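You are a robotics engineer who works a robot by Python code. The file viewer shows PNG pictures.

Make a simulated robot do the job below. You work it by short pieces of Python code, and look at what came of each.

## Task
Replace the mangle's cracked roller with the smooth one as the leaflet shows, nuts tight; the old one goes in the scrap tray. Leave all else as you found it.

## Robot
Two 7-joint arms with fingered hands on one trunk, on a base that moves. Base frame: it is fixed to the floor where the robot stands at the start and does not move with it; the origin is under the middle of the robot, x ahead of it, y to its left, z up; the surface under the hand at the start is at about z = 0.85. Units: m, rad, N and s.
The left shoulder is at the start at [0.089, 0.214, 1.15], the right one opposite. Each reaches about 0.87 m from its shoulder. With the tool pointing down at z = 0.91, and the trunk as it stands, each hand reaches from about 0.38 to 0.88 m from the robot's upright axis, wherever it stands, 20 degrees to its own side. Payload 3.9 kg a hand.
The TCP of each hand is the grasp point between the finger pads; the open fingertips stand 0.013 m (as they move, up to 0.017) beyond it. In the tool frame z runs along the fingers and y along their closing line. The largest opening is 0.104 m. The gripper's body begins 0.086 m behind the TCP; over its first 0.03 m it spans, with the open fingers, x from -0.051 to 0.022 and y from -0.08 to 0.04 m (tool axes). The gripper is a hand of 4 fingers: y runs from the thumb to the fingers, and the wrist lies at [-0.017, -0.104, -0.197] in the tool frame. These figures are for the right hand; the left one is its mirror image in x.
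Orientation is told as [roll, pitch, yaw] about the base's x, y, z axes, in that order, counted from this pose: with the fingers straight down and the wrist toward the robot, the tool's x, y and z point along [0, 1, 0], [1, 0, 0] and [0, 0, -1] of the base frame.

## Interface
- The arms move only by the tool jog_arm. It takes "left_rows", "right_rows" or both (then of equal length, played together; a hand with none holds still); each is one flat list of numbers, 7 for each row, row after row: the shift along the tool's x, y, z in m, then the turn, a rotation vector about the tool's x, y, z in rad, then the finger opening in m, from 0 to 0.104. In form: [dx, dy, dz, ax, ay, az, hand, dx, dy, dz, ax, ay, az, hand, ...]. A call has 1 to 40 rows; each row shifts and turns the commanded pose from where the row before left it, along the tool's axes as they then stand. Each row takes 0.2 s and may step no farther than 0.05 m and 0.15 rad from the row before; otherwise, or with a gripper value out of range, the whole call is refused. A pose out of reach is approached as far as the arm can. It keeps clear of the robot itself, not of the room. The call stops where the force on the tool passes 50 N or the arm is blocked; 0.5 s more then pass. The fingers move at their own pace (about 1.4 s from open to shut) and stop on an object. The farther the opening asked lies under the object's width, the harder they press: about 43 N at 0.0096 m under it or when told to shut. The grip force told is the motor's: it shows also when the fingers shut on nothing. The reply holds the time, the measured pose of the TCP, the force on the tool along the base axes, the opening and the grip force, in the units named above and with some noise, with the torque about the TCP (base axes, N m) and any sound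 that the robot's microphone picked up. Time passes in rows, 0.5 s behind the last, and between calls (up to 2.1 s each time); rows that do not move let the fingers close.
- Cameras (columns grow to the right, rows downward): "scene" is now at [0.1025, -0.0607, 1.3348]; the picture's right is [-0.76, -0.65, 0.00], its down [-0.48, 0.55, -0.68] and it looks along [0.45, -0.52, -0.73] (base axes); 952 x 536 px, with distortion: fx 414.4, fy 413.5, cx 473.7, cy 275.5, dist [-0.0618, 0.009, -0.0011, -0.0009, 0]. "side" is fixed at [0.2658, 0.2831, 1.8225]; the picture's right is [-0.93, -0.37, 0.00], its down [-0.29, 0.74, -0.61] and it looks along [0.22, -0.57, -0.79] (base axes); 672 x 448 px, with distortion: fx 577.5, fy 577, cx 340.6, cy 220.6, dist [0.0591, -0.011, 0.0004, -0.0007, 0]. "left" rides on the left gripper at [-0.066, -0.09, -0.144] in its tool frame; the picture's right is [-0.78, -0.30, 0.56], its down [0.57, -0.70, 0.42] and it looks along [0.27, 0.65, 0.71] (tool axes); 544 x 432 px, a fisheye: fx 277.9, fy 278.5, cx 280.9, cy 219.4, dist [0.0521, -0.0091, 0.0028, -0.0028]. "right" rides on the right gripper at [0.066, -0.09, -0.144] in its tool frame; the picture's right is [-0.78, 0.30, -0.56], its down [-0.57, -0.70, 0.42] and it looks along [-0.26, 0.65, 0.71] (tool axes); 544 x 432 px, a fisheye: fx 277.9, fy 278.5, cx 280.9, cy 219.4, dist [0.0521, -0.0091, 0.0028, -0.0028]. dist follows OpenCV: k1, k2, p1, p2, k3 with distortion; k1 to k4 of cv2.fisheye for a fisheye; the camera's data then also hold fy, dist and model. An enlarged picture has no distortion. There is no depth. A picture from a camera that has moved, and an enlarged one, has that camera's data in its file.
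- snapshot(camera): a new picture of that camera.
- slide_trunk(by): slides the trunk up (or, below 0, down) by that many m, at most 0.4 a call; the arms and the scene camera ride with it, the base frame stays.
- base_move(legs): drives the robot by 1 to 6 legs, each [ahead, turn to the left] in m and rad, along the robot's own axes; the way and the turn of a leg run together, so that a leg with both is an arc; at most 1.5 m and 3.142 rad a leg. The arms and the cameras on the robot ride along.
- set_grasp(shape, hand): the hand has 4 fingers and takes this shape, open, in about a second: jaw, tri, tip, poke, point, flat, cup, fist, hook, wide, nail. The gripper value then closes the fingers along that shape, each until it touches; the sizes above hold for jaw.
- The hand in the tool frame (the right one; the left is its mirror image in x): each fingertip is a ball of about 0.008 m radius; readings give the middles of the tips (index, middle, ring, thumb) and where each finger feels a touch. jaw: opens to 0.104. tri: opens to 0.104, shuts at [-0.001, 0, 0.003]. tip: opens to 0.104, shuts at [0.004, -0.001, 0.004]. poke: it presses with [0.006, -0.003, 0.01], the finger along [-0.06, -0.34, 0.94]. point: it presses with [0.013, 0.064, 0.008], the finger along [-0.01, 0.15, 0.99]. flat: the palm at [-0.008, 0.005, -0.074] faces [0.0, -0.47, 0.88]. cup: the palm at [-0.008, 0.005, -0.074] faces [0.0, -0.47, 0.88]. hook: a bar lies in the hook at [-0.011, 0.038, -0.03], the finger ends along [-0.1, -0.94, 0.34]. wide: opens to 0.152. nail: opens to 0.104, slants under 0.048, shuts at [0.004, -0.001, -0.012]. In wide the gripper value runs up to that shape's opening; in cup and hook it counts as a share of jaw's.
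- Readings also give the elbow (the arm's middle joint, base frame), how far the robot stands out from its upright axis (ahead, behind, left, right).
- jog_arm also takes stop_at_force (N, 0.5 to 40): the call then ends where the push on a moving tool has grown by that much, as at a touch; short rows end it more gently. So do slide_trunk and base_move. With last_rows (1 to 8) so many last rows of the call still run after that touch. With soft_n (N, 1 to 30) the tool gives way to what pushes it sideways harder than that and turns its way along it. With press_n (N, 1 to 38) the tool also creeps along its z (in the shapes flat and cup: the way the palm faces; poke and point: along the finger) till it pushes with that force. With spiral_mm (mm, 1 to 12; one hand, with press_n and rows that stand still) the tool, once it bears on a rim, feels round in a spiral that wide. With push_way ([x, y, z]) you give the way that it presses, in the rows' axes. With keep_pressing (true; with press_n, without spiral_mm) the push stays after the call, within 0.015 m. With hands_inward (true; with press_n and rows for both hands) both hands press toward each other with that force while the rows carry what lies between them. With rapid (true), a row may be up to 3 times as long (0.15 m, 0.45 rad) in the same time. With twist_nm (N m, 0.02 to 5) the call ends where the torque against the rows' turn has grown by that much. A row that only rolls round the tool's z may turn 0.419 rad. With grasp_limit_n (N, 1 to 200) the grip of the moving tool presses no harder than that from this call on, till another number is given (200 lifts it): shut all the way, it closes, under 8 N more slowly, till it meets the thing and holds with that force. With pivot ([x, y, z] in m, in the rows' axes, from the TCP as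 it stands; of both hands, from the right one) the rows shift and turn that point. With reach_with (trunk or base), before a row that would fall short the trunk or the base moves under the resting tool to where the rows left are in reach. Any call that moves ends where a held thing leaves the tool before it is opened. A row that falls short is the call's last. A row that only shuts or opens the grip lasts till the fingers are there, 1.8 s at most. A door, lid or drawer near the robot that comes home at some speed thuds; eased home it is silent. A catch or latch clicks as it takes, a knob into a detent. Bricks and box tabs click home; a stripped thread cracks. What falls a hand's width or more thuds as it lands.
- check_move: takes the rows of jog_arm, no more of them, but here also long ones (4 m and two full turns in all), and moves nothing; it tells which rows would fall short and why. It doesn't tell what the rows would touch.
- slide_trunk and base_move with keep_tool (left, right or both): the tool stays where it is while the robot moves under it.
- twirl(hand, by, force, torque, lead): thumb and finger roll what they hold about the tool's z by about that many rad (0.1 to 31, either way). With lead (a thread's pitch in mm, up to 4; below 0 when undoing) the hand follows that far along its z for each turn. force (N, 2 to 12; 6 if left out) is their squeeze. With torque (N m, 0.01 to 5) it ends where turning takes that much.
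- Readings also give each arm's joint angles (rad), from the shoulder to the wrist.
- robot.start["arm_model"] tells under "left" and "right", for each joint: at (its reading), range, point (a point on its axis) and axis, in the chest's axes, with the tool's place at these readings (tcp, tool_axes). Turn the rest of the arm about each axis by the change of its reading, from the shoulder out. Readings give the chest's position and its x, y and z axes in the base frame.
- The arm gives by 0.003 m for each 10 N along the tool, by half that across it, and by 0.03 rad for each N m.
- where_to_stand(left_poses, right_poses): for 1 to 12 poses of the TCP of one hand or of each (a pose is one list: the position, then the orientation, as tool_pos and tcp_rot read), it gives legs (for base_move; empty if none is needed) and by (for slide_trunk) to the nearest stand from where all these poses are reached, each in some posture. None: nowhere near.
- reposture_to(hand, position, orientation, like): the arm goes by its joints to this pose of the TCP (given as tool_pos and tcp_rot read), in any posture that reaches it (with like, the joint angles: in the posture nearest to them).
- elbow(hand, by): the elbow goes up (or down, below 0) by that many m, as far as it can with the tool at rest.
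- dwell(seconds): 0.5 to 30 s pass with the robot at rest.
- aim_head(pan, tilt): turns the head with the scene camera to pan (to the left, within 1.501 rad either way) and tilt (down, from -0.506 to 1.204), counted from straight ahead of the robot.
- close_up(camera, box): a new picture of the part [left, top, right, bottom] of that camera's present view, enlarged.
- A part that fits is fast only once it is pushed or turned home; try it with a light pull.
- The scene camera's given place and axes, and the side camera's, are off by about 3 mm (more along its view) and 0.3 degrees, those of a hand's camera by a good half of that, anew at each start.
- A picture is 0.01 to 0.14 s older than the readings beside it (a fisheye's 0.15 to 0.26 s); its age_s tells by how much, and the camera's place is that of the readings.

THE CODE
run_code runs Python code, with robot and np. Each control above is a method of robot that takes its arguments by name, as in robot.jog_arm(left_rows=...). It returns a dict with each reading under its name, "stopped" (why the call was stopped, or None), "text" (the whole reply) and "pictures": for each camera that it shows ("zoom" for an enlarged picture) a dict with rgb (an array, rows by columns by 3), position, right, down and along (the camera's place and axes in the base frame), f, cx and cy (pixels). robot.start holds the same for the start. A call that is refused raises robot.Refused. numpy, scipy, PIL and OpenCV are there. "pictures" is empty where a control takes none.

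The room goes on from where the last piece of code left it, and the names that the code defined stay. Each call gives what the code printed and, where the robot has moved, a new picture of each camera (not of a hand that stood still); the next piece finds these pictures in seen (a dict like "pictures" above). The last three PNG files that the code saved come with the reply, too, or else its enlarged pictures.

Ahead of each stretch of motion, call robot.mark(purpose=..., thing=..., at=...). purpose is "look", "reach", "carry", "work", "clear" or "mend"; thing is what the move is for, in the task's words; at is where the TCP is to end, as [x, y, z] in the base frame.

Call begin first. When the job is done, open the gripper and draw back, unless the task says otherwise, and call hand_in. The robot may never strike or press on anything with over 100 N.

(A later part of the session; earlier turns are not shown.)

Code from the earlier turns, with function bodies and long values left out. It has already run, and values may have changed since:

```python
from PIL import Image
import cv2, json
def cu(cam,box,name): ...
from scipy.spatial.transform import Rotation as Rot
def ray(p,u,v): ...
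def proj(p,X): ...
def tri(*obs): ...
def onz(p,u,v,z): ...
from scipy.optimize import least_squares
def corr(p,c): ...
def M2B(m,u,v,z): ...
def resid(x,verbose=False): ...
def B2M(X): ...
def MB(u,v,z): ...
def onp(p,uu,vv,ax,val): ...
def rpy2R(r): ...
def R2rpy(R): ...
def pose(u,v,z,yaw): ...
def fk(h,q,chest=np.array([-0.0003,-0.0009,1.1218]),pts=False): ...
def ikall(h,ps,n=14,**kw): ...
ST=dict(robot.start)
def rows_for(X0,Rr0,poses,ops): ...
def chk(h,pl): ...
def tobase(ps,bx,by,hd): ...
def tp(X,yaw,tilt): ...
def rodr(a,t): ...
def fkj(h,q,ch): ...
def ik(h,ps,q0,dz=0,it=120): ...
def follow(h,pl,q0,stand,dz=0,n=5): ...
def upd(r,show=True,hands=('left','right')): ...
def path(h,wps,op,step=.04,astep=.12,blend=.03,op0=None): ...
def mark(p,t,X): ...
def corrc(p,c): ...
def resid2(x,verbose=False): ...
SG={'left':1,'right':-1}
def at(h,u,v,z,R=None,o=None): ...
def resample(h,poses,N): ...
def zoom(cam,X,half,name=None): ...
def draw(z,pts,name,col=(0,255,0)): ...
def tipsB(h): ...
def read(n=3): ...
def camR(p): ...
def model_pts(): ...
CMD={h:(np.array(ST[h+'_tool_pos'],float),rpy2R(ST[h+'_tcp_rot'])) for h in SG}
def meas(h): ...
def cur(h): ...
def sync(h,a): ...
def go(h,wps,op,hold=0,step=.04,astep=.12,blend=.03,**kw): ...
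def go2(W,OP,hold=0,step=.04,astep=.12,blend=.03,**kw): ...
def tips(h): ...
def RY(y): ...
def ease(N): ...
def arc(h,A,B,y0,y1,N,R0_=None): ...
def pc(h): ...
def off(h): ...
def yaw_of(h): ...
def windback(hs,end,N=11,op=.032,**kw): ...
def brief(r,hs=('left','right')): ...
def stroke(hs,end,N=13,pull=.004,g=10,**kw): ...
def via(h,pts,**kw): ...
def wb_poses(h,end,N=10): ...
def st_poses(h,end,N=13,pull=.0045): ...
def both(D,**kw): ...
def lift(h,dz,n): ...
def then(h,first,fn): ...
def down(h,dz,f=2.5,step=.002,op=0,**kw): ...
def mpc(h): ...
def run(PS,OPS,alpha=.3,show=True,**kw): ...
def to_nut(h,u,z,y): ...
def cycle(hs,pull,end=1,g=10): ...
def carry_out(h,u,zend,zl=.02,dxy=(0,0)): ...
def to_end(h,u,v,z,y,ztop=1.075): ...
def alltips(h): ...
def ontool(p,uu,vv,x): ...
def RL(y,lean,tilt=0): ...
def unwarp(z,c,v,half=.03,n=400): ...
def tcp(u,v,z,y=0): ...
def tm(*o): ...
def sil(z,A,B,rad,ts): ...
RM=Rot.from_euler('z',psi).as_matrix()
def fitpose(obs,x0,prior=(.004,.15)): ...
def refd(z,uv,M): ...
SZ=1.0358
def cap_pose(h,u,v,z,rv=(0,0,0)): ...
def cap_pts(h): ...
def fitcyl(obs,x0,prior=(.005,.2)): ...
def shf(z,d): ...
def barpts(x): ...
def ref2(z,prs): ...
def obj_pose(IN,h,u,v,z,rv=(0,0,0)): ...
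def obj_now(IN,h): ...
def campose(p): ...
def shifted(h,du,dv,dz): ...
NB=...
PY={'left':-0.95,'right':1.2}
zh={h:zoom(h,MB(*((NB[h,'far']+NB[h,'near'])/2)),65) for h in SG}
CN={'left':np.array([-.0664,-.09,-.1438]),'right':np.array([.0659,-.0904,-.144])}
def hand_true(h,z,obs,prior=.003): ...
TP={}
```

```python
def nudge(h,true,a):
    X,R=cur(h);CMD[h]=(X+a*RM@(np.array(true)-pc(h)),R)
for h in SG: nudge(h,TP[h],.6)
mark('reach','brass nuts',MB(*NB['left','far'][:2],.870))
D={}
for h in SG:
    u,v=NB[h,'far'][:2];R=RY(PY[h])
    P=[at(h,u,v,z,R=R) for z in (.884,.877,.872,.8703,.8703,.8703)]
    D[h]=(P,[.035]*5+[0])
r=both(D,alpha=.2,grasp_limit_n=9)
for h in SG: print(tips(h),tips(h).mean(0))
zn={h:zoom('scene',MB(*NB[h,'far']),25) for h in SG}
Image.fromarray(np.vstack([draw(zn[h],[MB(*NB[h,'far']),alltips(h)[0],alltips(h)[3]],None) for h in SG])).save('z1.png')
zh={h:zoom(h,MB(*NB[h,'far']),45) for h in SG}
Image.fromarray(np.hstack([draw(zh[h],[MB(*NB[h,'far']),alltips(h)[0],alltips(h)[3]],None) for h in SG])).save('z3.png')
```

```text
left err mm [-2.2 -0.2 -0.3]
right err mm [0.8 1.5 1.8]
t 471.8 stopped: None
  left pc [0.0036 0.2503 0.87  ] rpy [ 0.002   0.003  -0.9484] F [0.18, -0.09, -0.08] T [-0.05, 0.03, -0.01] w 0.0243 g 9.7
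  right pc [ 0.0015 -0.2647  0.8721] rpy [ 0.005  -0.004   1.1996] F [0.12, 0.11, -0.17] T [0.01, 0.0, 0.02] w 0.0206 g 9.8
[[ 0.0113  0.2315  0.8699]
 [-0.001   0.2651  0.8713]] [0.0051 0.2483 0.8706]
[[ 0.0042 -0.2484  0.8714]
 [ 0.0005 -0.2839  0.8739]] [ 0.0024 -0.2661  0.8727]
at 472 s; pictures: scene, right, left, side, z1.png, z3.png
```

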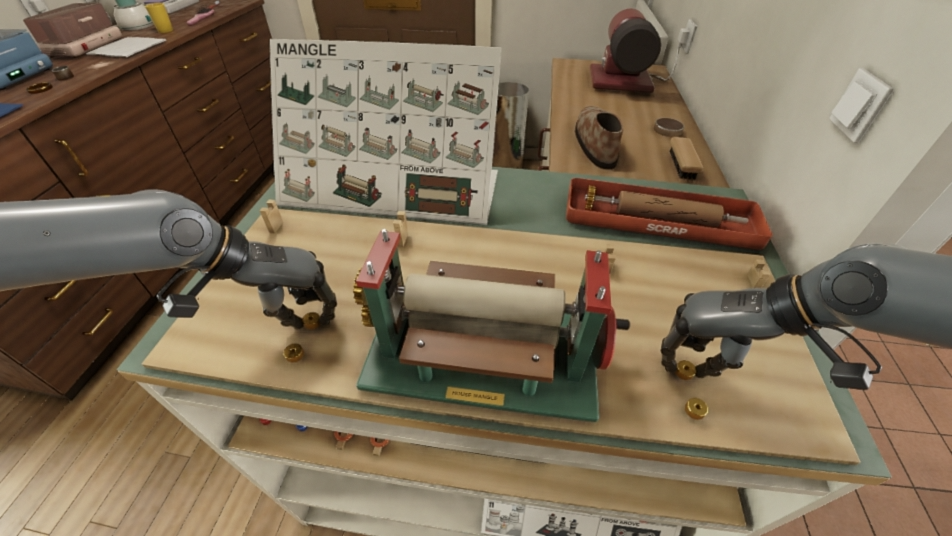

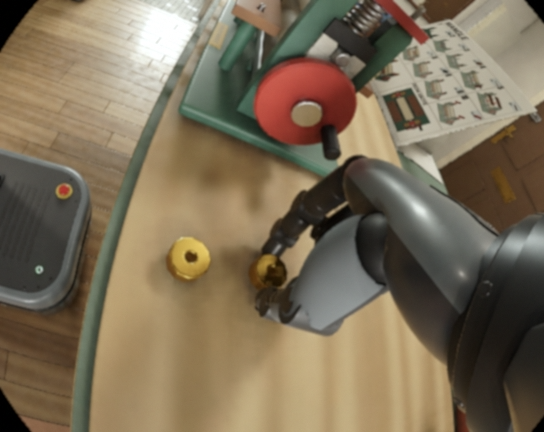

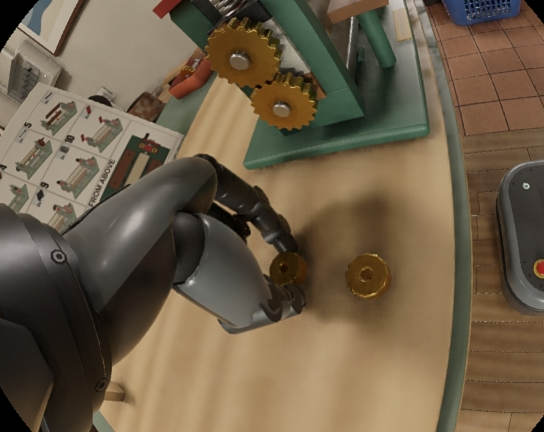

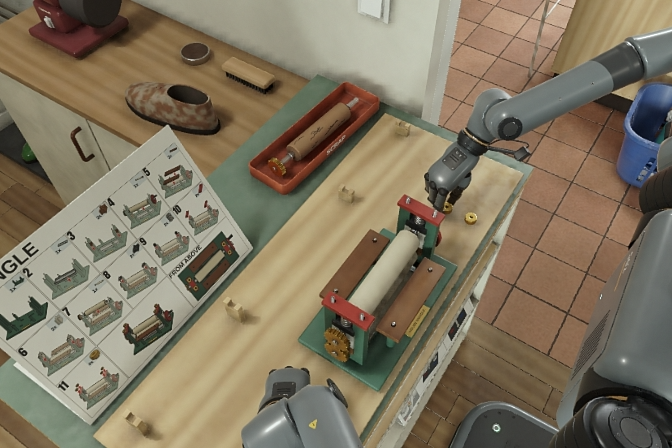

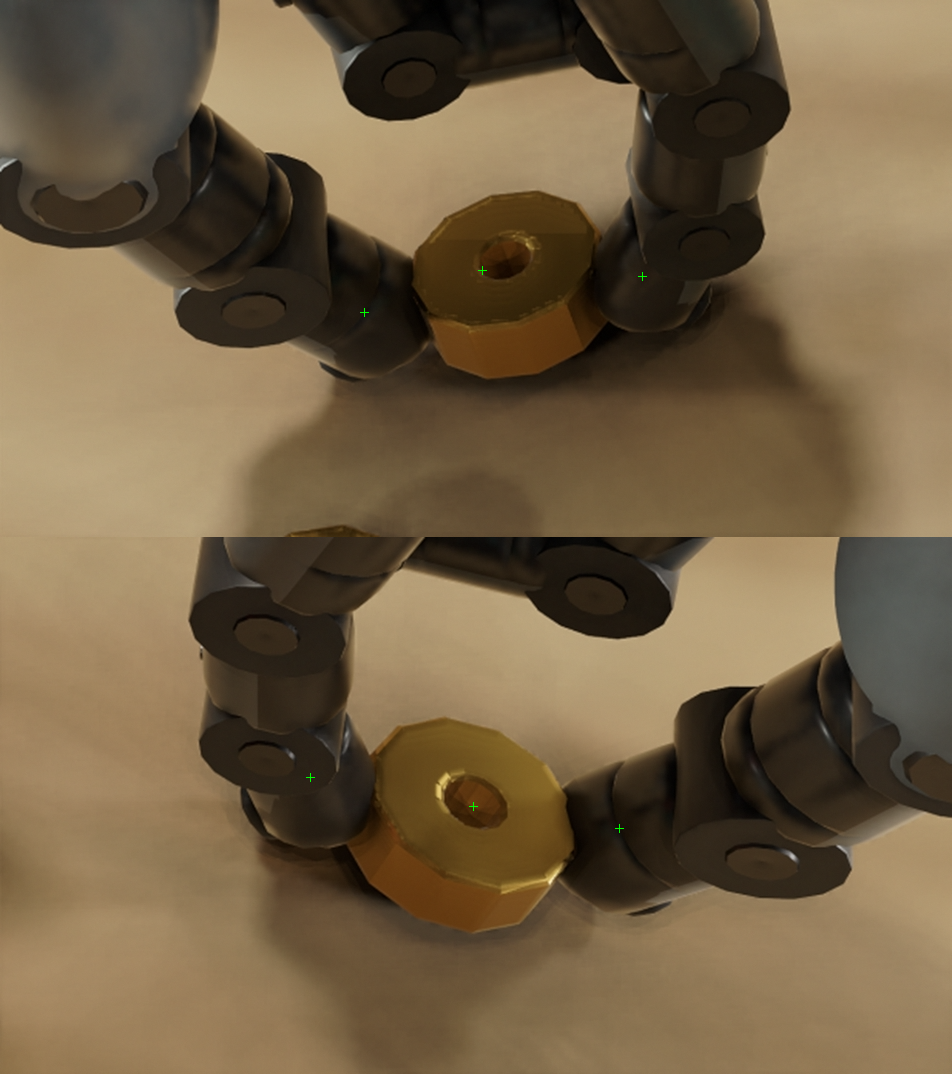

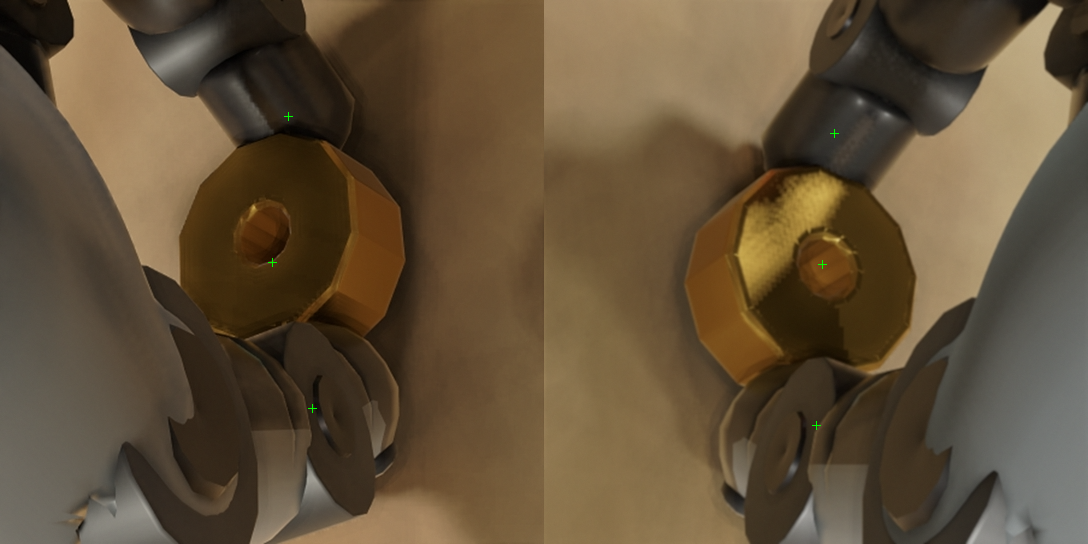

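```python
mark('carry','brass nuts',MB(.027,.12,1.0375))
D={}
for h in SG:
    P=to_end(h,.027,SG[h]*.12,1.056,PY[h],ztop=1.075)
    D[h]=(P+[P[-1]]*2,0)
r=both(D,alpha=.2,grasp_limit_n=9)
def nutviews(u,z=1.045):
    zs={h:zoom('scene',MB(u,SG[h]*.12,z),22) for h in SG}
    zo={'left':zoom('right',MB(u,.12,z),26),'right':zoom('left',MB(u,-.12,z),26)}
    zh={h:zoom(h,MB(u,SG[h]*.12,z),42) for h in SG}
    Image.fromarray(np.vstack([zs[h]['rgb'] for h in SG])).save('z1.png')
    Image.fromarray(np.hstack([zo[h]['rgb'] for h in SG])).save('z2.png')
    Image.fromarray(np.hstack([zh[h]['rgb'] for h in SG])).save('z3.png')
    return zs,zo,zh
zs,zo,zh=nutviews(.027)
```

```text
left err mm [ 1.7 -0.5 -0.4]
right err mm [1.2 0.4 0.6]
t 475.2 stopped: None
  left pc [0.0287 0.1195 1.0556] rpy [ 0.002   0.003  -0.9484] F [-0.18, -0.12, -0.57] T [-0.01, -0.02, 0.02] w 0.0237 g 9.3
  right pc [ 0.0282 -0.1196  1.0566] rpy [ 0.005  -0.004   1.1996] F [0.05, -0.06, -0.64] T [0.0, 0.02, 0.01] w 0.0203 g 8.2
at 475 s; pictures: scene, right, left, side, z1.png, z2.png, z3.png
```

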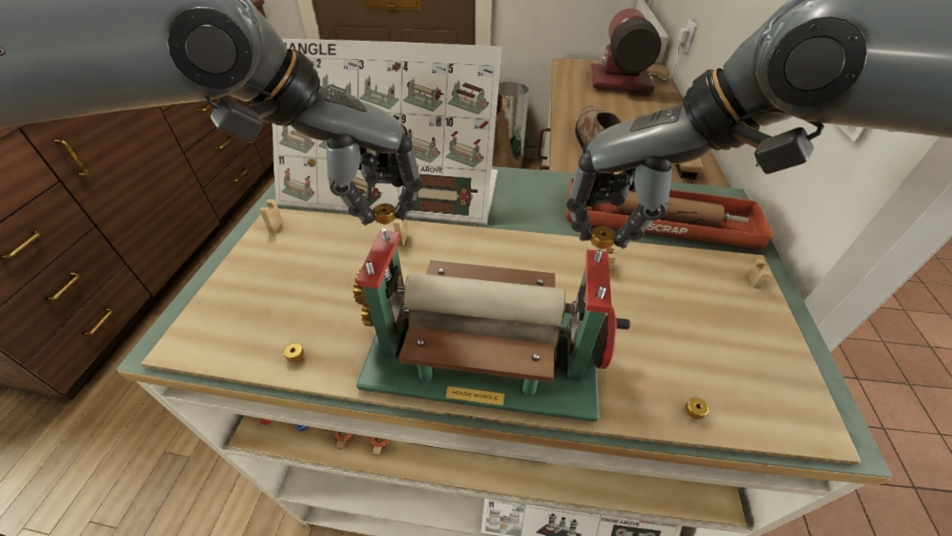

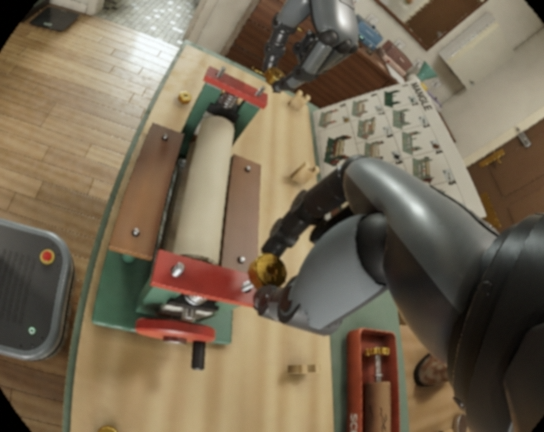

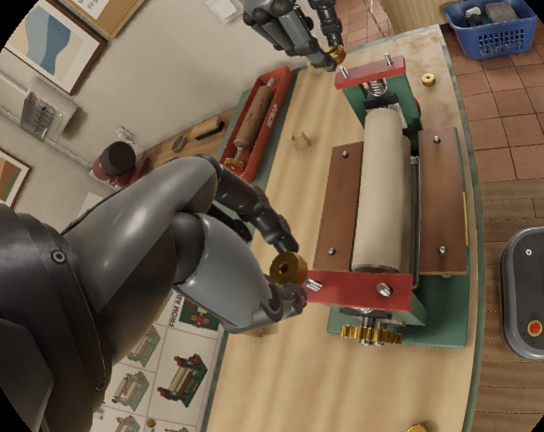

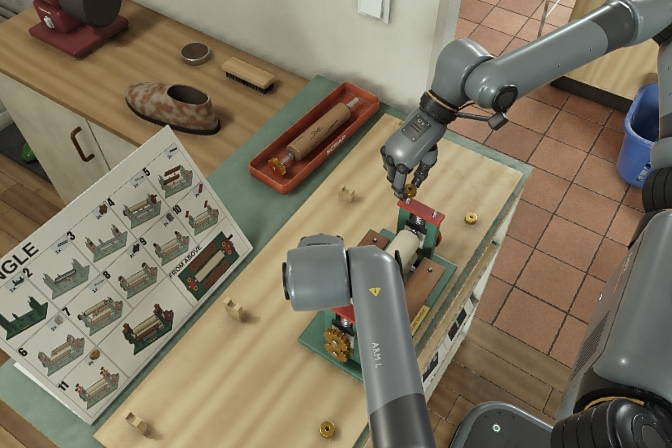

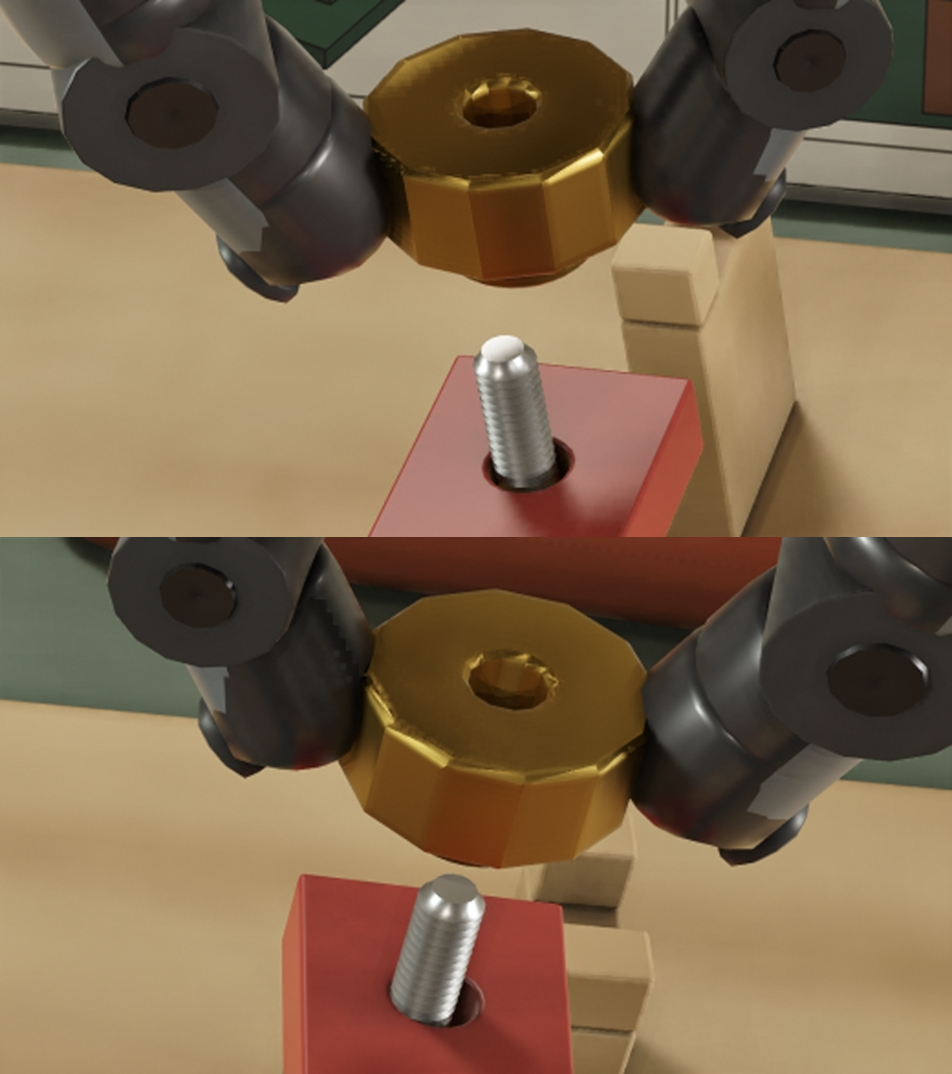

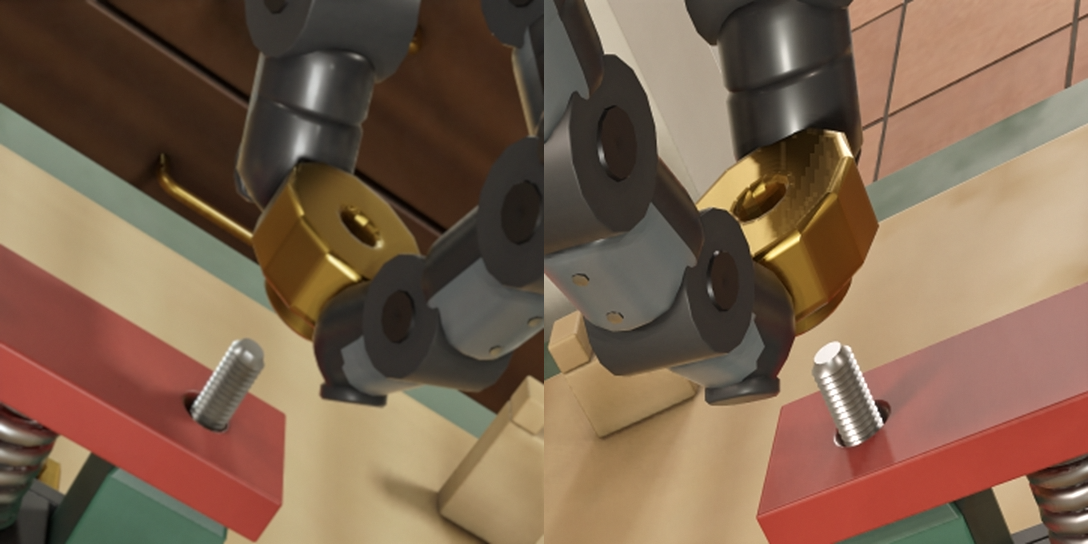

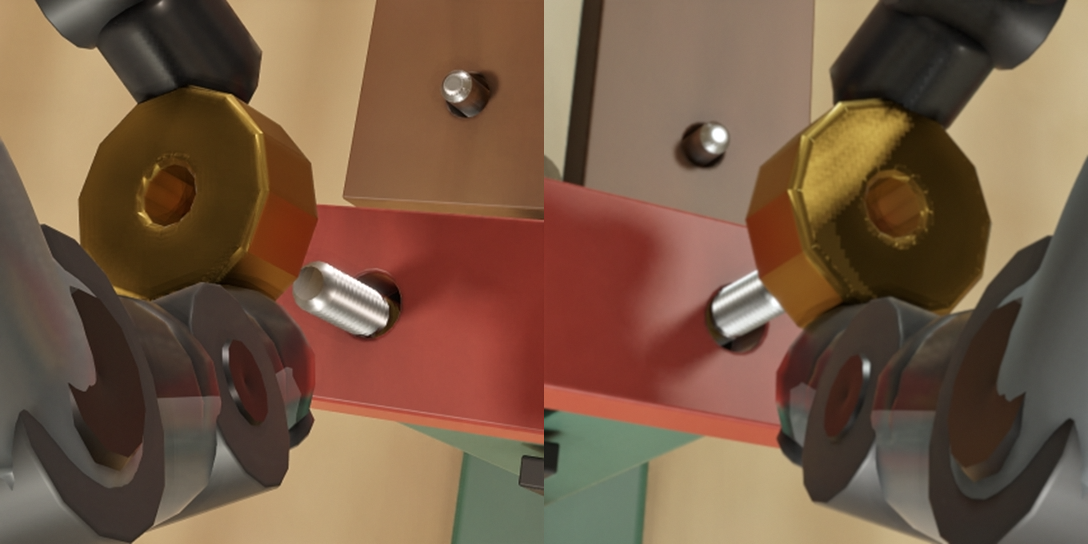

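```python
RN,HT,HB=.0127,-.0009,-.0098
def nutobs(z,c,top=(),bot=(),col=()):
    return ([(z,0,0,c)] if c else [])+[(z,RN,HT,p) for p in top]+[(z,RN,HB,p) for p in bot]+[(z,.006,-.0165,p) for p in col]
def nutdraw(z,x):
    R=RM@Rot.from_rotvec([x[3],x[4],0]).as_matrix();C=MB(*x[:3]);im=np.ascontiguousarray(z['rgb']).copy()
    for rad,hh in ((RN,HT),(RN,HB),(.003,0),(.006,-.0165)):
        P=proj(z,np.array([C+R@[rad*np.cos(t),rad*np.sin(t),hh] for t in np.linspace(0,2*np.pi,48)]))
        cv2.polylines(im,[np.round(P*16).astype(np.int32)],False,(0,255,0),1,cv2.LINE_AA,4)
    return im
def nutbot(x): return x[:3]-.0165*Rot.from_rotvec([x[3],x[4],0]).as_matrix()[:,2]
S=(.027,.12,SZ)
a1=refd(zs['left'],(502,349),S);a2=refd(zo['left'],(247,349),S);a3=refd(zh['left'],(311,283),S)
ol=nutobs(a1,(499,101),[(409,180),(470,189),(545,183),(603,162)],[(419,265),(482,281),(553,272),(616,244),(642,208)])+nutobs(a2,(361,226),[(286,188),(300,220),(327,257),(355,283)],[(251,238),(263,270),(287,302)])+nutobs(a3,(166,195),[(248,101),(268,137),(269,191),(252,245)],[(310,163),(317,216),(297,272)])
nl,e=fitcyl(ol,[.028,.12,1.06,0,0]);print(nl,e,'bottom',nutbot(nl))
S=(.027,-.12,SZ)
b1=refd(zs['right'],(455,351),S);b2=refd(zo['right'],(284,353),S)
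orr=nutobs(b1,(511,141),[(388,196),(446,232),(523,243),(597,237)],[(338,225),(364,276),(425,315),(499,332),(570,323),(619,287)])+nutobs(b2,(217,199),[(312,160),(293,196)],[(335,225),(322,260),(299,292),(266,311)])
nr,e=fitcyl(orr,[.028,-.12,1.06,0,0]);print(nr,e,'bottom',nutbot(nr))
b3=refd(zh['right'],(355,207),nr[:3])
orr+=nutobs(b3,None,[(255,137),(243,188),(250,238),(271,276)],[(215,172),(202,218),(208,260),(229,297),(259,328)])
nr,e=fitcyl(orr,nr);print(nr,e,'bottom',nutbot(nr))
Image.fromarray(np.vstack([nutdraw(a1,nl),nutdraw(b1,nr)])).save('z1.png');Image.fromarray(np.hstack([nutdraw(a2,nl),nutdraw(b2,nr)])).save('z2.png');Image.fromarray(np.hstack([nutdraw(a3,nl),nutdraw(b3,nr)])).save('z3.png')
```

```text
ref shift px [ 5.7 -0.3]
  ref shift px [-2.  10.1]
  ref shift px [ 2.3 -1.9]
[ 0.0303  0.1173  1.0623 -0.0086  0.0483] 0.39034146397987773 bottom [0.0295 0.1171 1.0458]
  ref shift px [1.2 0.1]
  ref shift px [-1.4  1.8]
[ 0.0264 -0.1192  1.0601 -0.0359  0.0145] 0.2935054393695842 bottom [ 0.0262 -0.1198  1.0436]
  ref shift px [ 7.7 -6.4]
[ 0.0264 -0.1192  1.0602 -0.024  -0.0064] 0.2677760821391356 bottom [ 0.0265 -0.1196  1.0437]
at 475 s; pictures: z1.png, z2.png, z3.png
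```

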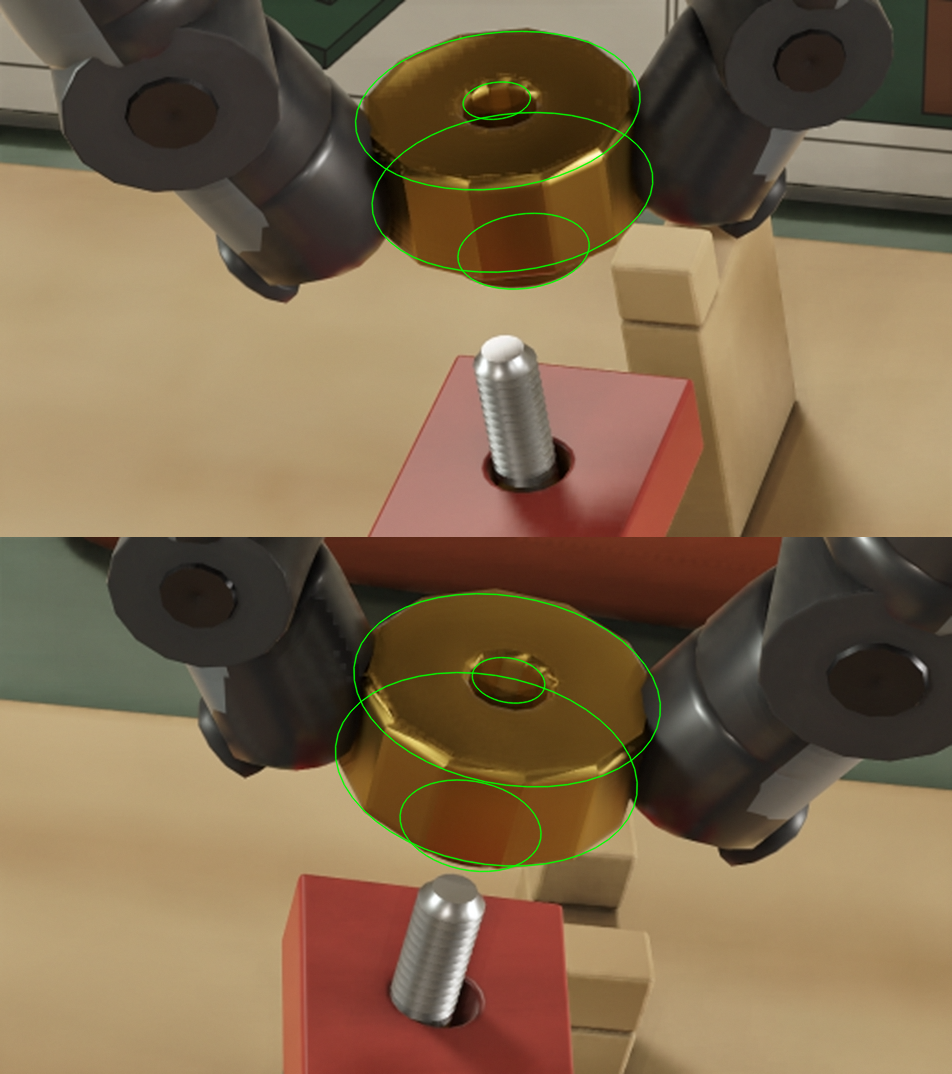

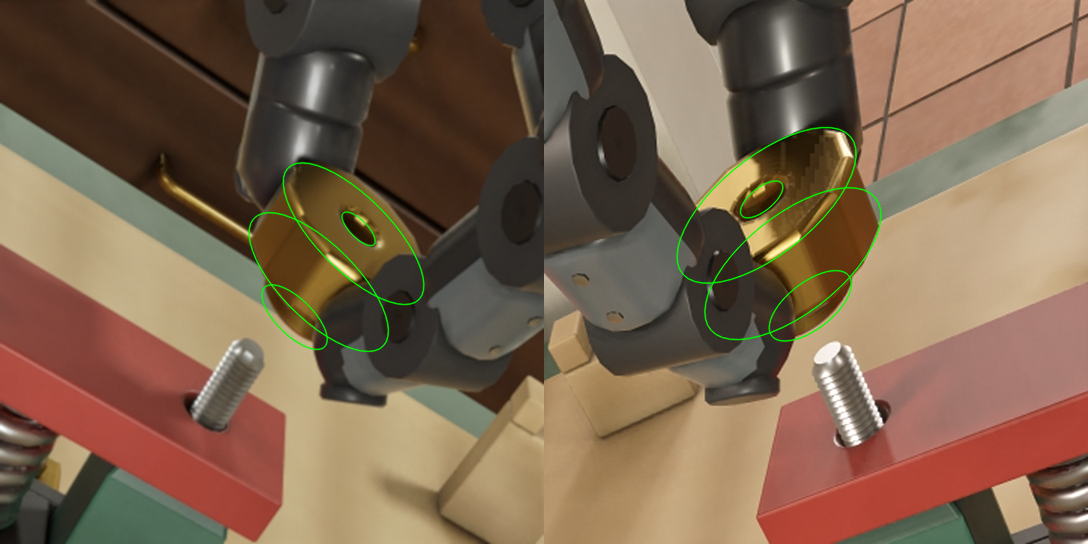

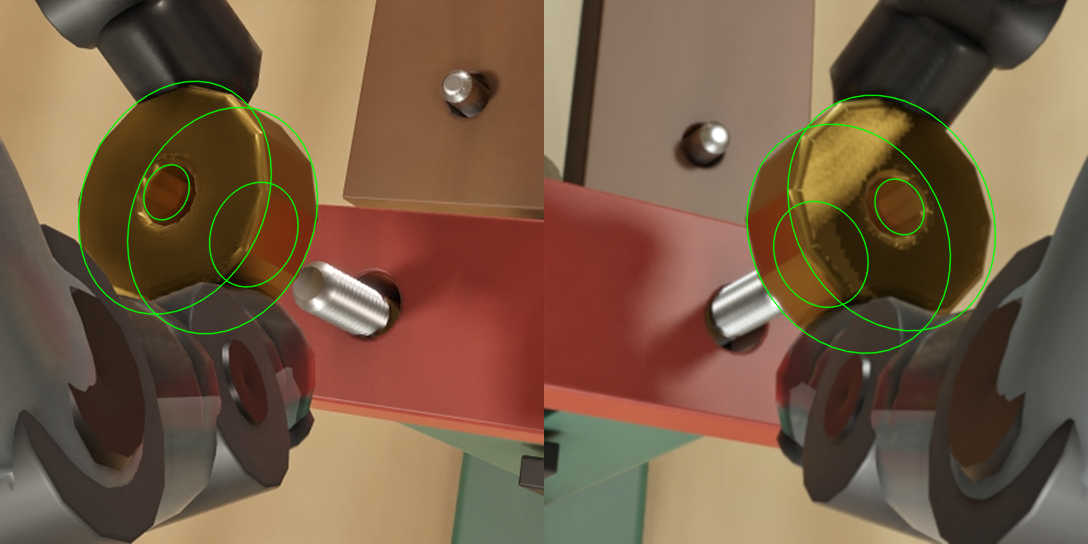

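```python
RN,HB=.0122,-.0102
NUTIN={}
def set_in(IN,h,c):
    X,R=cur(h);Rc=RM@Rot.from_rotvec([c[3],c[4],0]).as_matrix();IN[h]=(R.T@(MB(*c[:3])-X),R.T@Rc)
set_in(NUTIN,'left',nl);set_in(NUTIN,'right',[*nr[:3],-.02,0])
D={}
for h in SG:
    P=path(h,[obj_pose(NUTIN,h,.027,SG[h]*.12,1.0545)],0,step=.003,astep=.03)[0]
    D[h]=(P+[P[-1]],0)
r=both(D,alpha=0,stop_at_force=2.5)
zs,zo,zh=nutviews(.027,1.042)
```

```text
left err mm [-2.6  0.2  0.3]
right err mm [0.7 0.4 0.6]
t 476.5 stopped: None
  left pc [0.0217 0.1229 1.0483] rpy [ 0.042  -0.02   -0.9494] F [0.4, -0.5, -0.5] T [0.0, 0.02, -0.05] w 0.0237 g 9.1
  right pc [ 0.0286 -0.1203  1.051 ] rpy [ 0.005  -0.02    1.1986] F [1.0, -0.2, 0.3] T [0.0, 0.0, 0.02] w 0.0203 g 9.9
at 477 s; pictures: scene, right, left, side, z1.png, z2.png, z3.png
```

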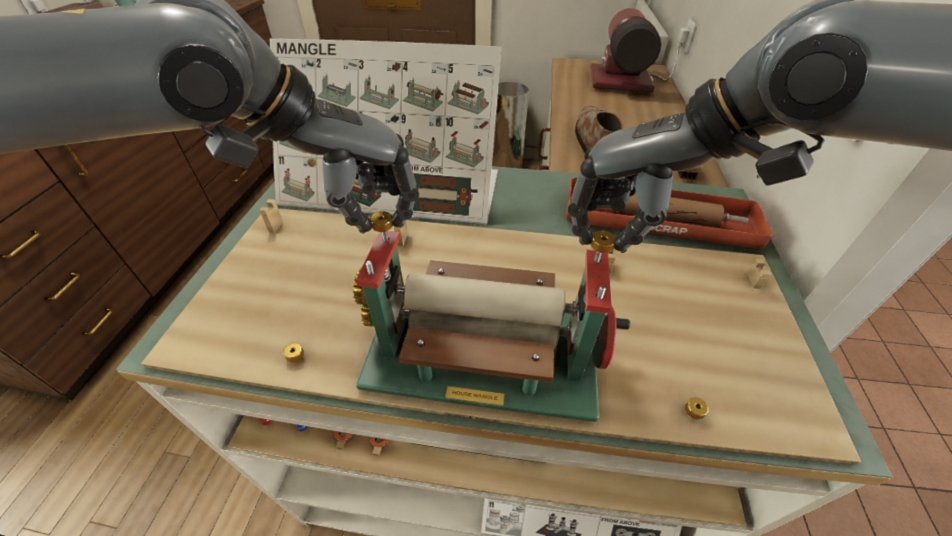

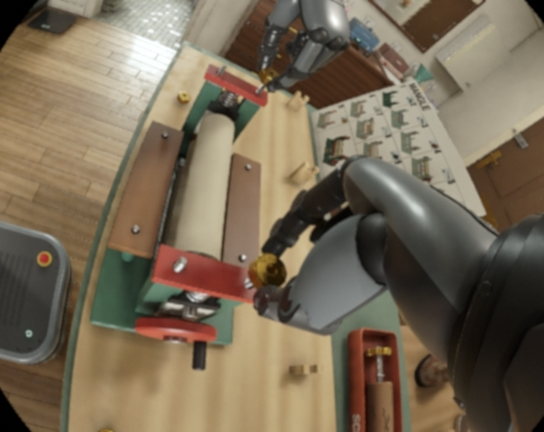

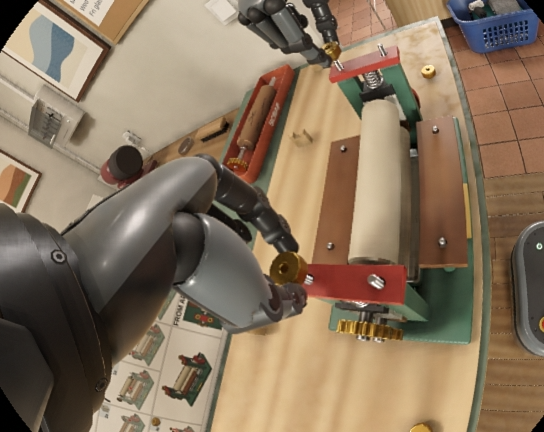

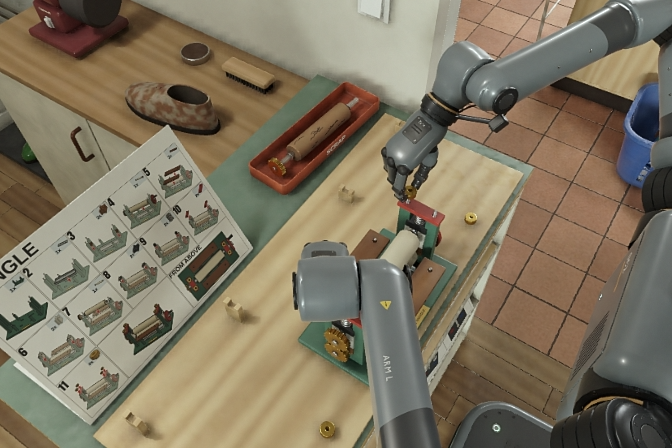

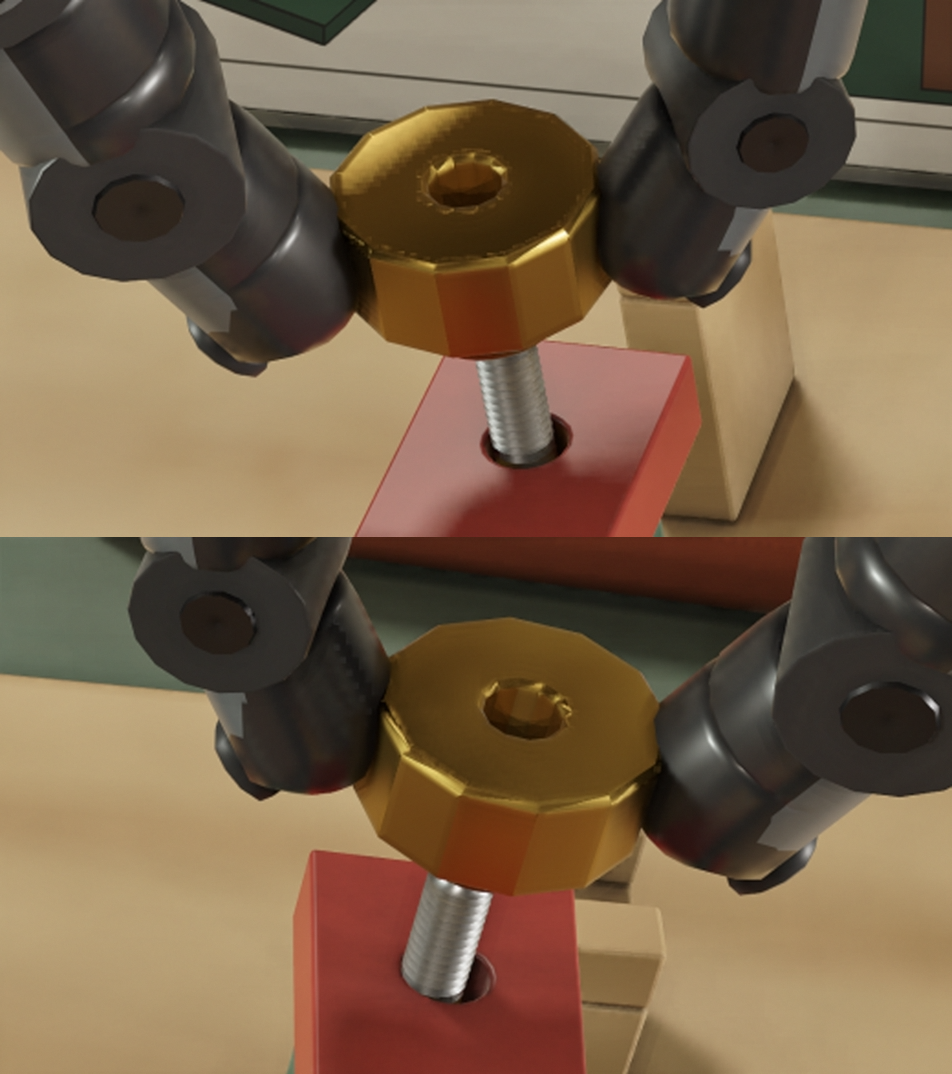

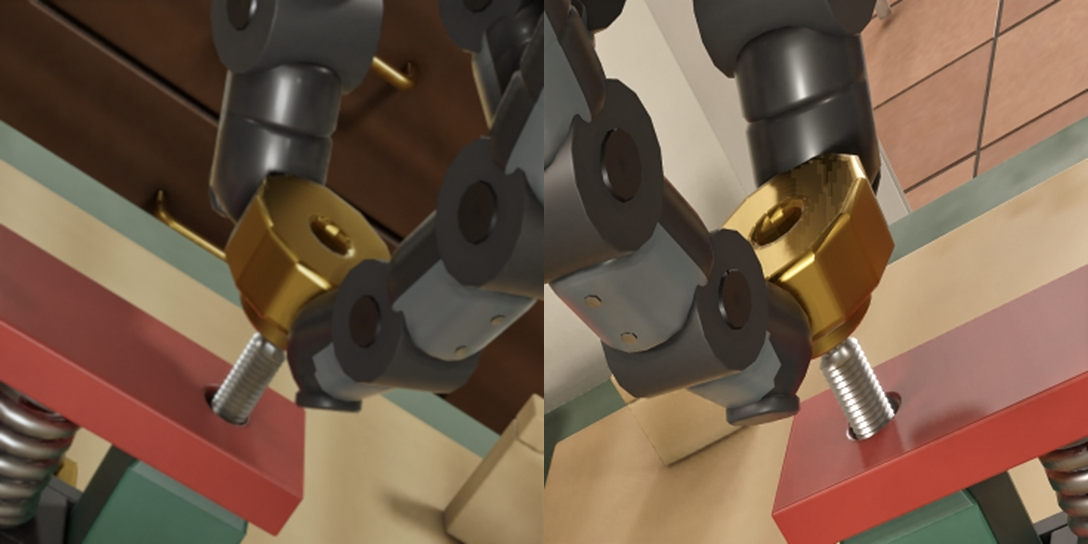

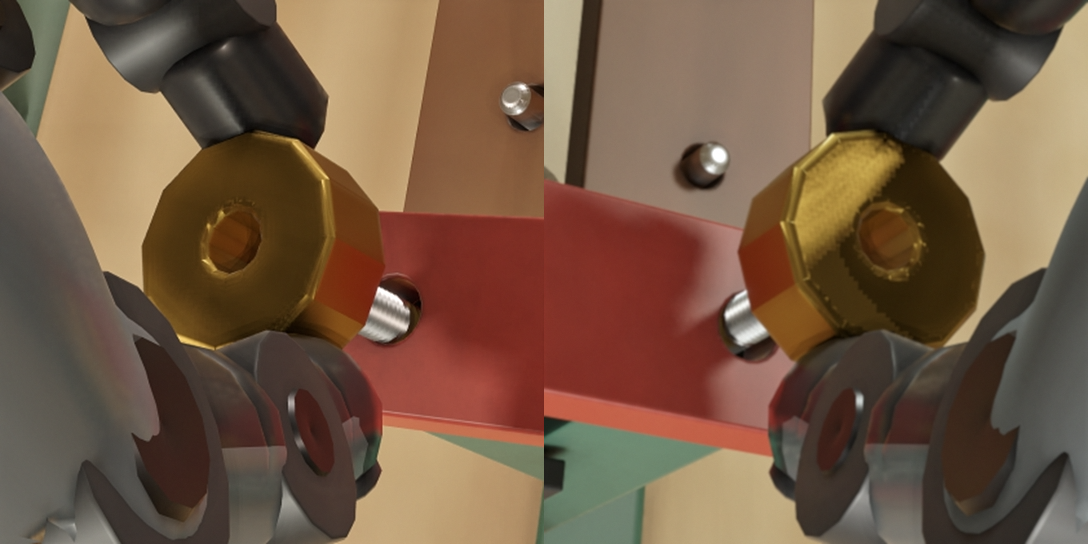

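```python
def reref(znew,pnew,zold,pold,zz=1.0219): return refd(znew,pnew,onp(zold,*pold,2,zz))
c1=reref(zs['left'],(527,440),a1,(528,464));c2=reref(zo['left'],(228,406),a2,(207,412));c3=reref(zh['left'],(398,307),a3,(378,303))
print(tm((c1,465,182),(c2,331,235),(c3,232,241)))
d1=reref(zs['right'],(312,313),b1,(301,338));d2=reref(zo['right'],(329,417),b2,(318,424))
print(tm((d1,526,172),(d2,233,223)))
ol=nutobs(c1,(465,182),[(371,257),(435,269),(511,265),(571,240)],[(385,336),(448,357),(520,349),(583,320),(610,281)])+nutobs(c2,(331,235),[(259,197),(272,230),(297,267),(327,292)],[(226,252),(238,284),(260,316)])+nutobs(c3,(232,241),[(311,148),(331,181),(333,238),(316,292)],[(379,211),(384,263),(366,319)])
nl,e=fitcyl(ol,[.027,.12,1.054,0,0]);print(nl,e,'bottom',nutbot(nl))
```

```text
ref shift px [ 5.1 -1. ]
  ref shift px [ 4.4 14.6]
  ref shift px [16.   4.7]
(array([0.026 , 0.1203, 1.0541]), [np.float64(0.7), np.float64(0.8), np.float64(0.1)])
  ref shift px [-0.1 -1.6]
  ref shift px [7.9 7.3]
(array([ 0.0264, -0.121 ,  1.0542]), [np.float64(0.1), np.float64(0.1)])
[ 0.026   0.1201  1.0539 -0.0257  0.0018] 0.624458410004244 bottom [0.0259 0.1197 1.0374]
at 477 s; pictures: none, as the robot has not moved
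```

```python
D={}
for h,(du,dv) in (('left',(.001,.0001)),('right',(.0006,.001))):
    D[h]=([shifted(h,du,dv,-z) for z in (.0005,.002,.0035,.0055,.008,.010,.012,.013)],0)
r=both(D,alpha=0,stop_at_force=2.5)
for h in SG: print(h,'cmd',pc(h))
zs,zo,zh=nutviews(.027,1.038)
```

```text
left err mm [-0.3 -0.8  0.1]
right err mm [0.3 0.1 0.1]
t 478.7 stopped: stopped in row 8 (right hand): the force on the tool changed by as much as was asked; the commanded pose now lies on the row's line, as far along as the tool got
  left pc [0.0251 0.122  1.0371] rpy [ 0.042  -0.02   -0.9494] F [-0.3, -0.9, 0.9] T [0.0, -0.03, 0.0] w 0.0237 g 9.1
  right pc [ 0.0288 -0.1196  1.038 ] rpy [ 0.005  -0.02    1.1986] F [2.0, 0.4, -1.1] T [0.02, -0.02, 0.01] w 0.0205 g 9.2
left cmd [0.0253 0.1228 1.037 ]
right cmd [ 0.0285 -0.1197  1.038 ]
at 479 s; pictures: scene, right, left, side, z1.png, z2.png, z3.png
```

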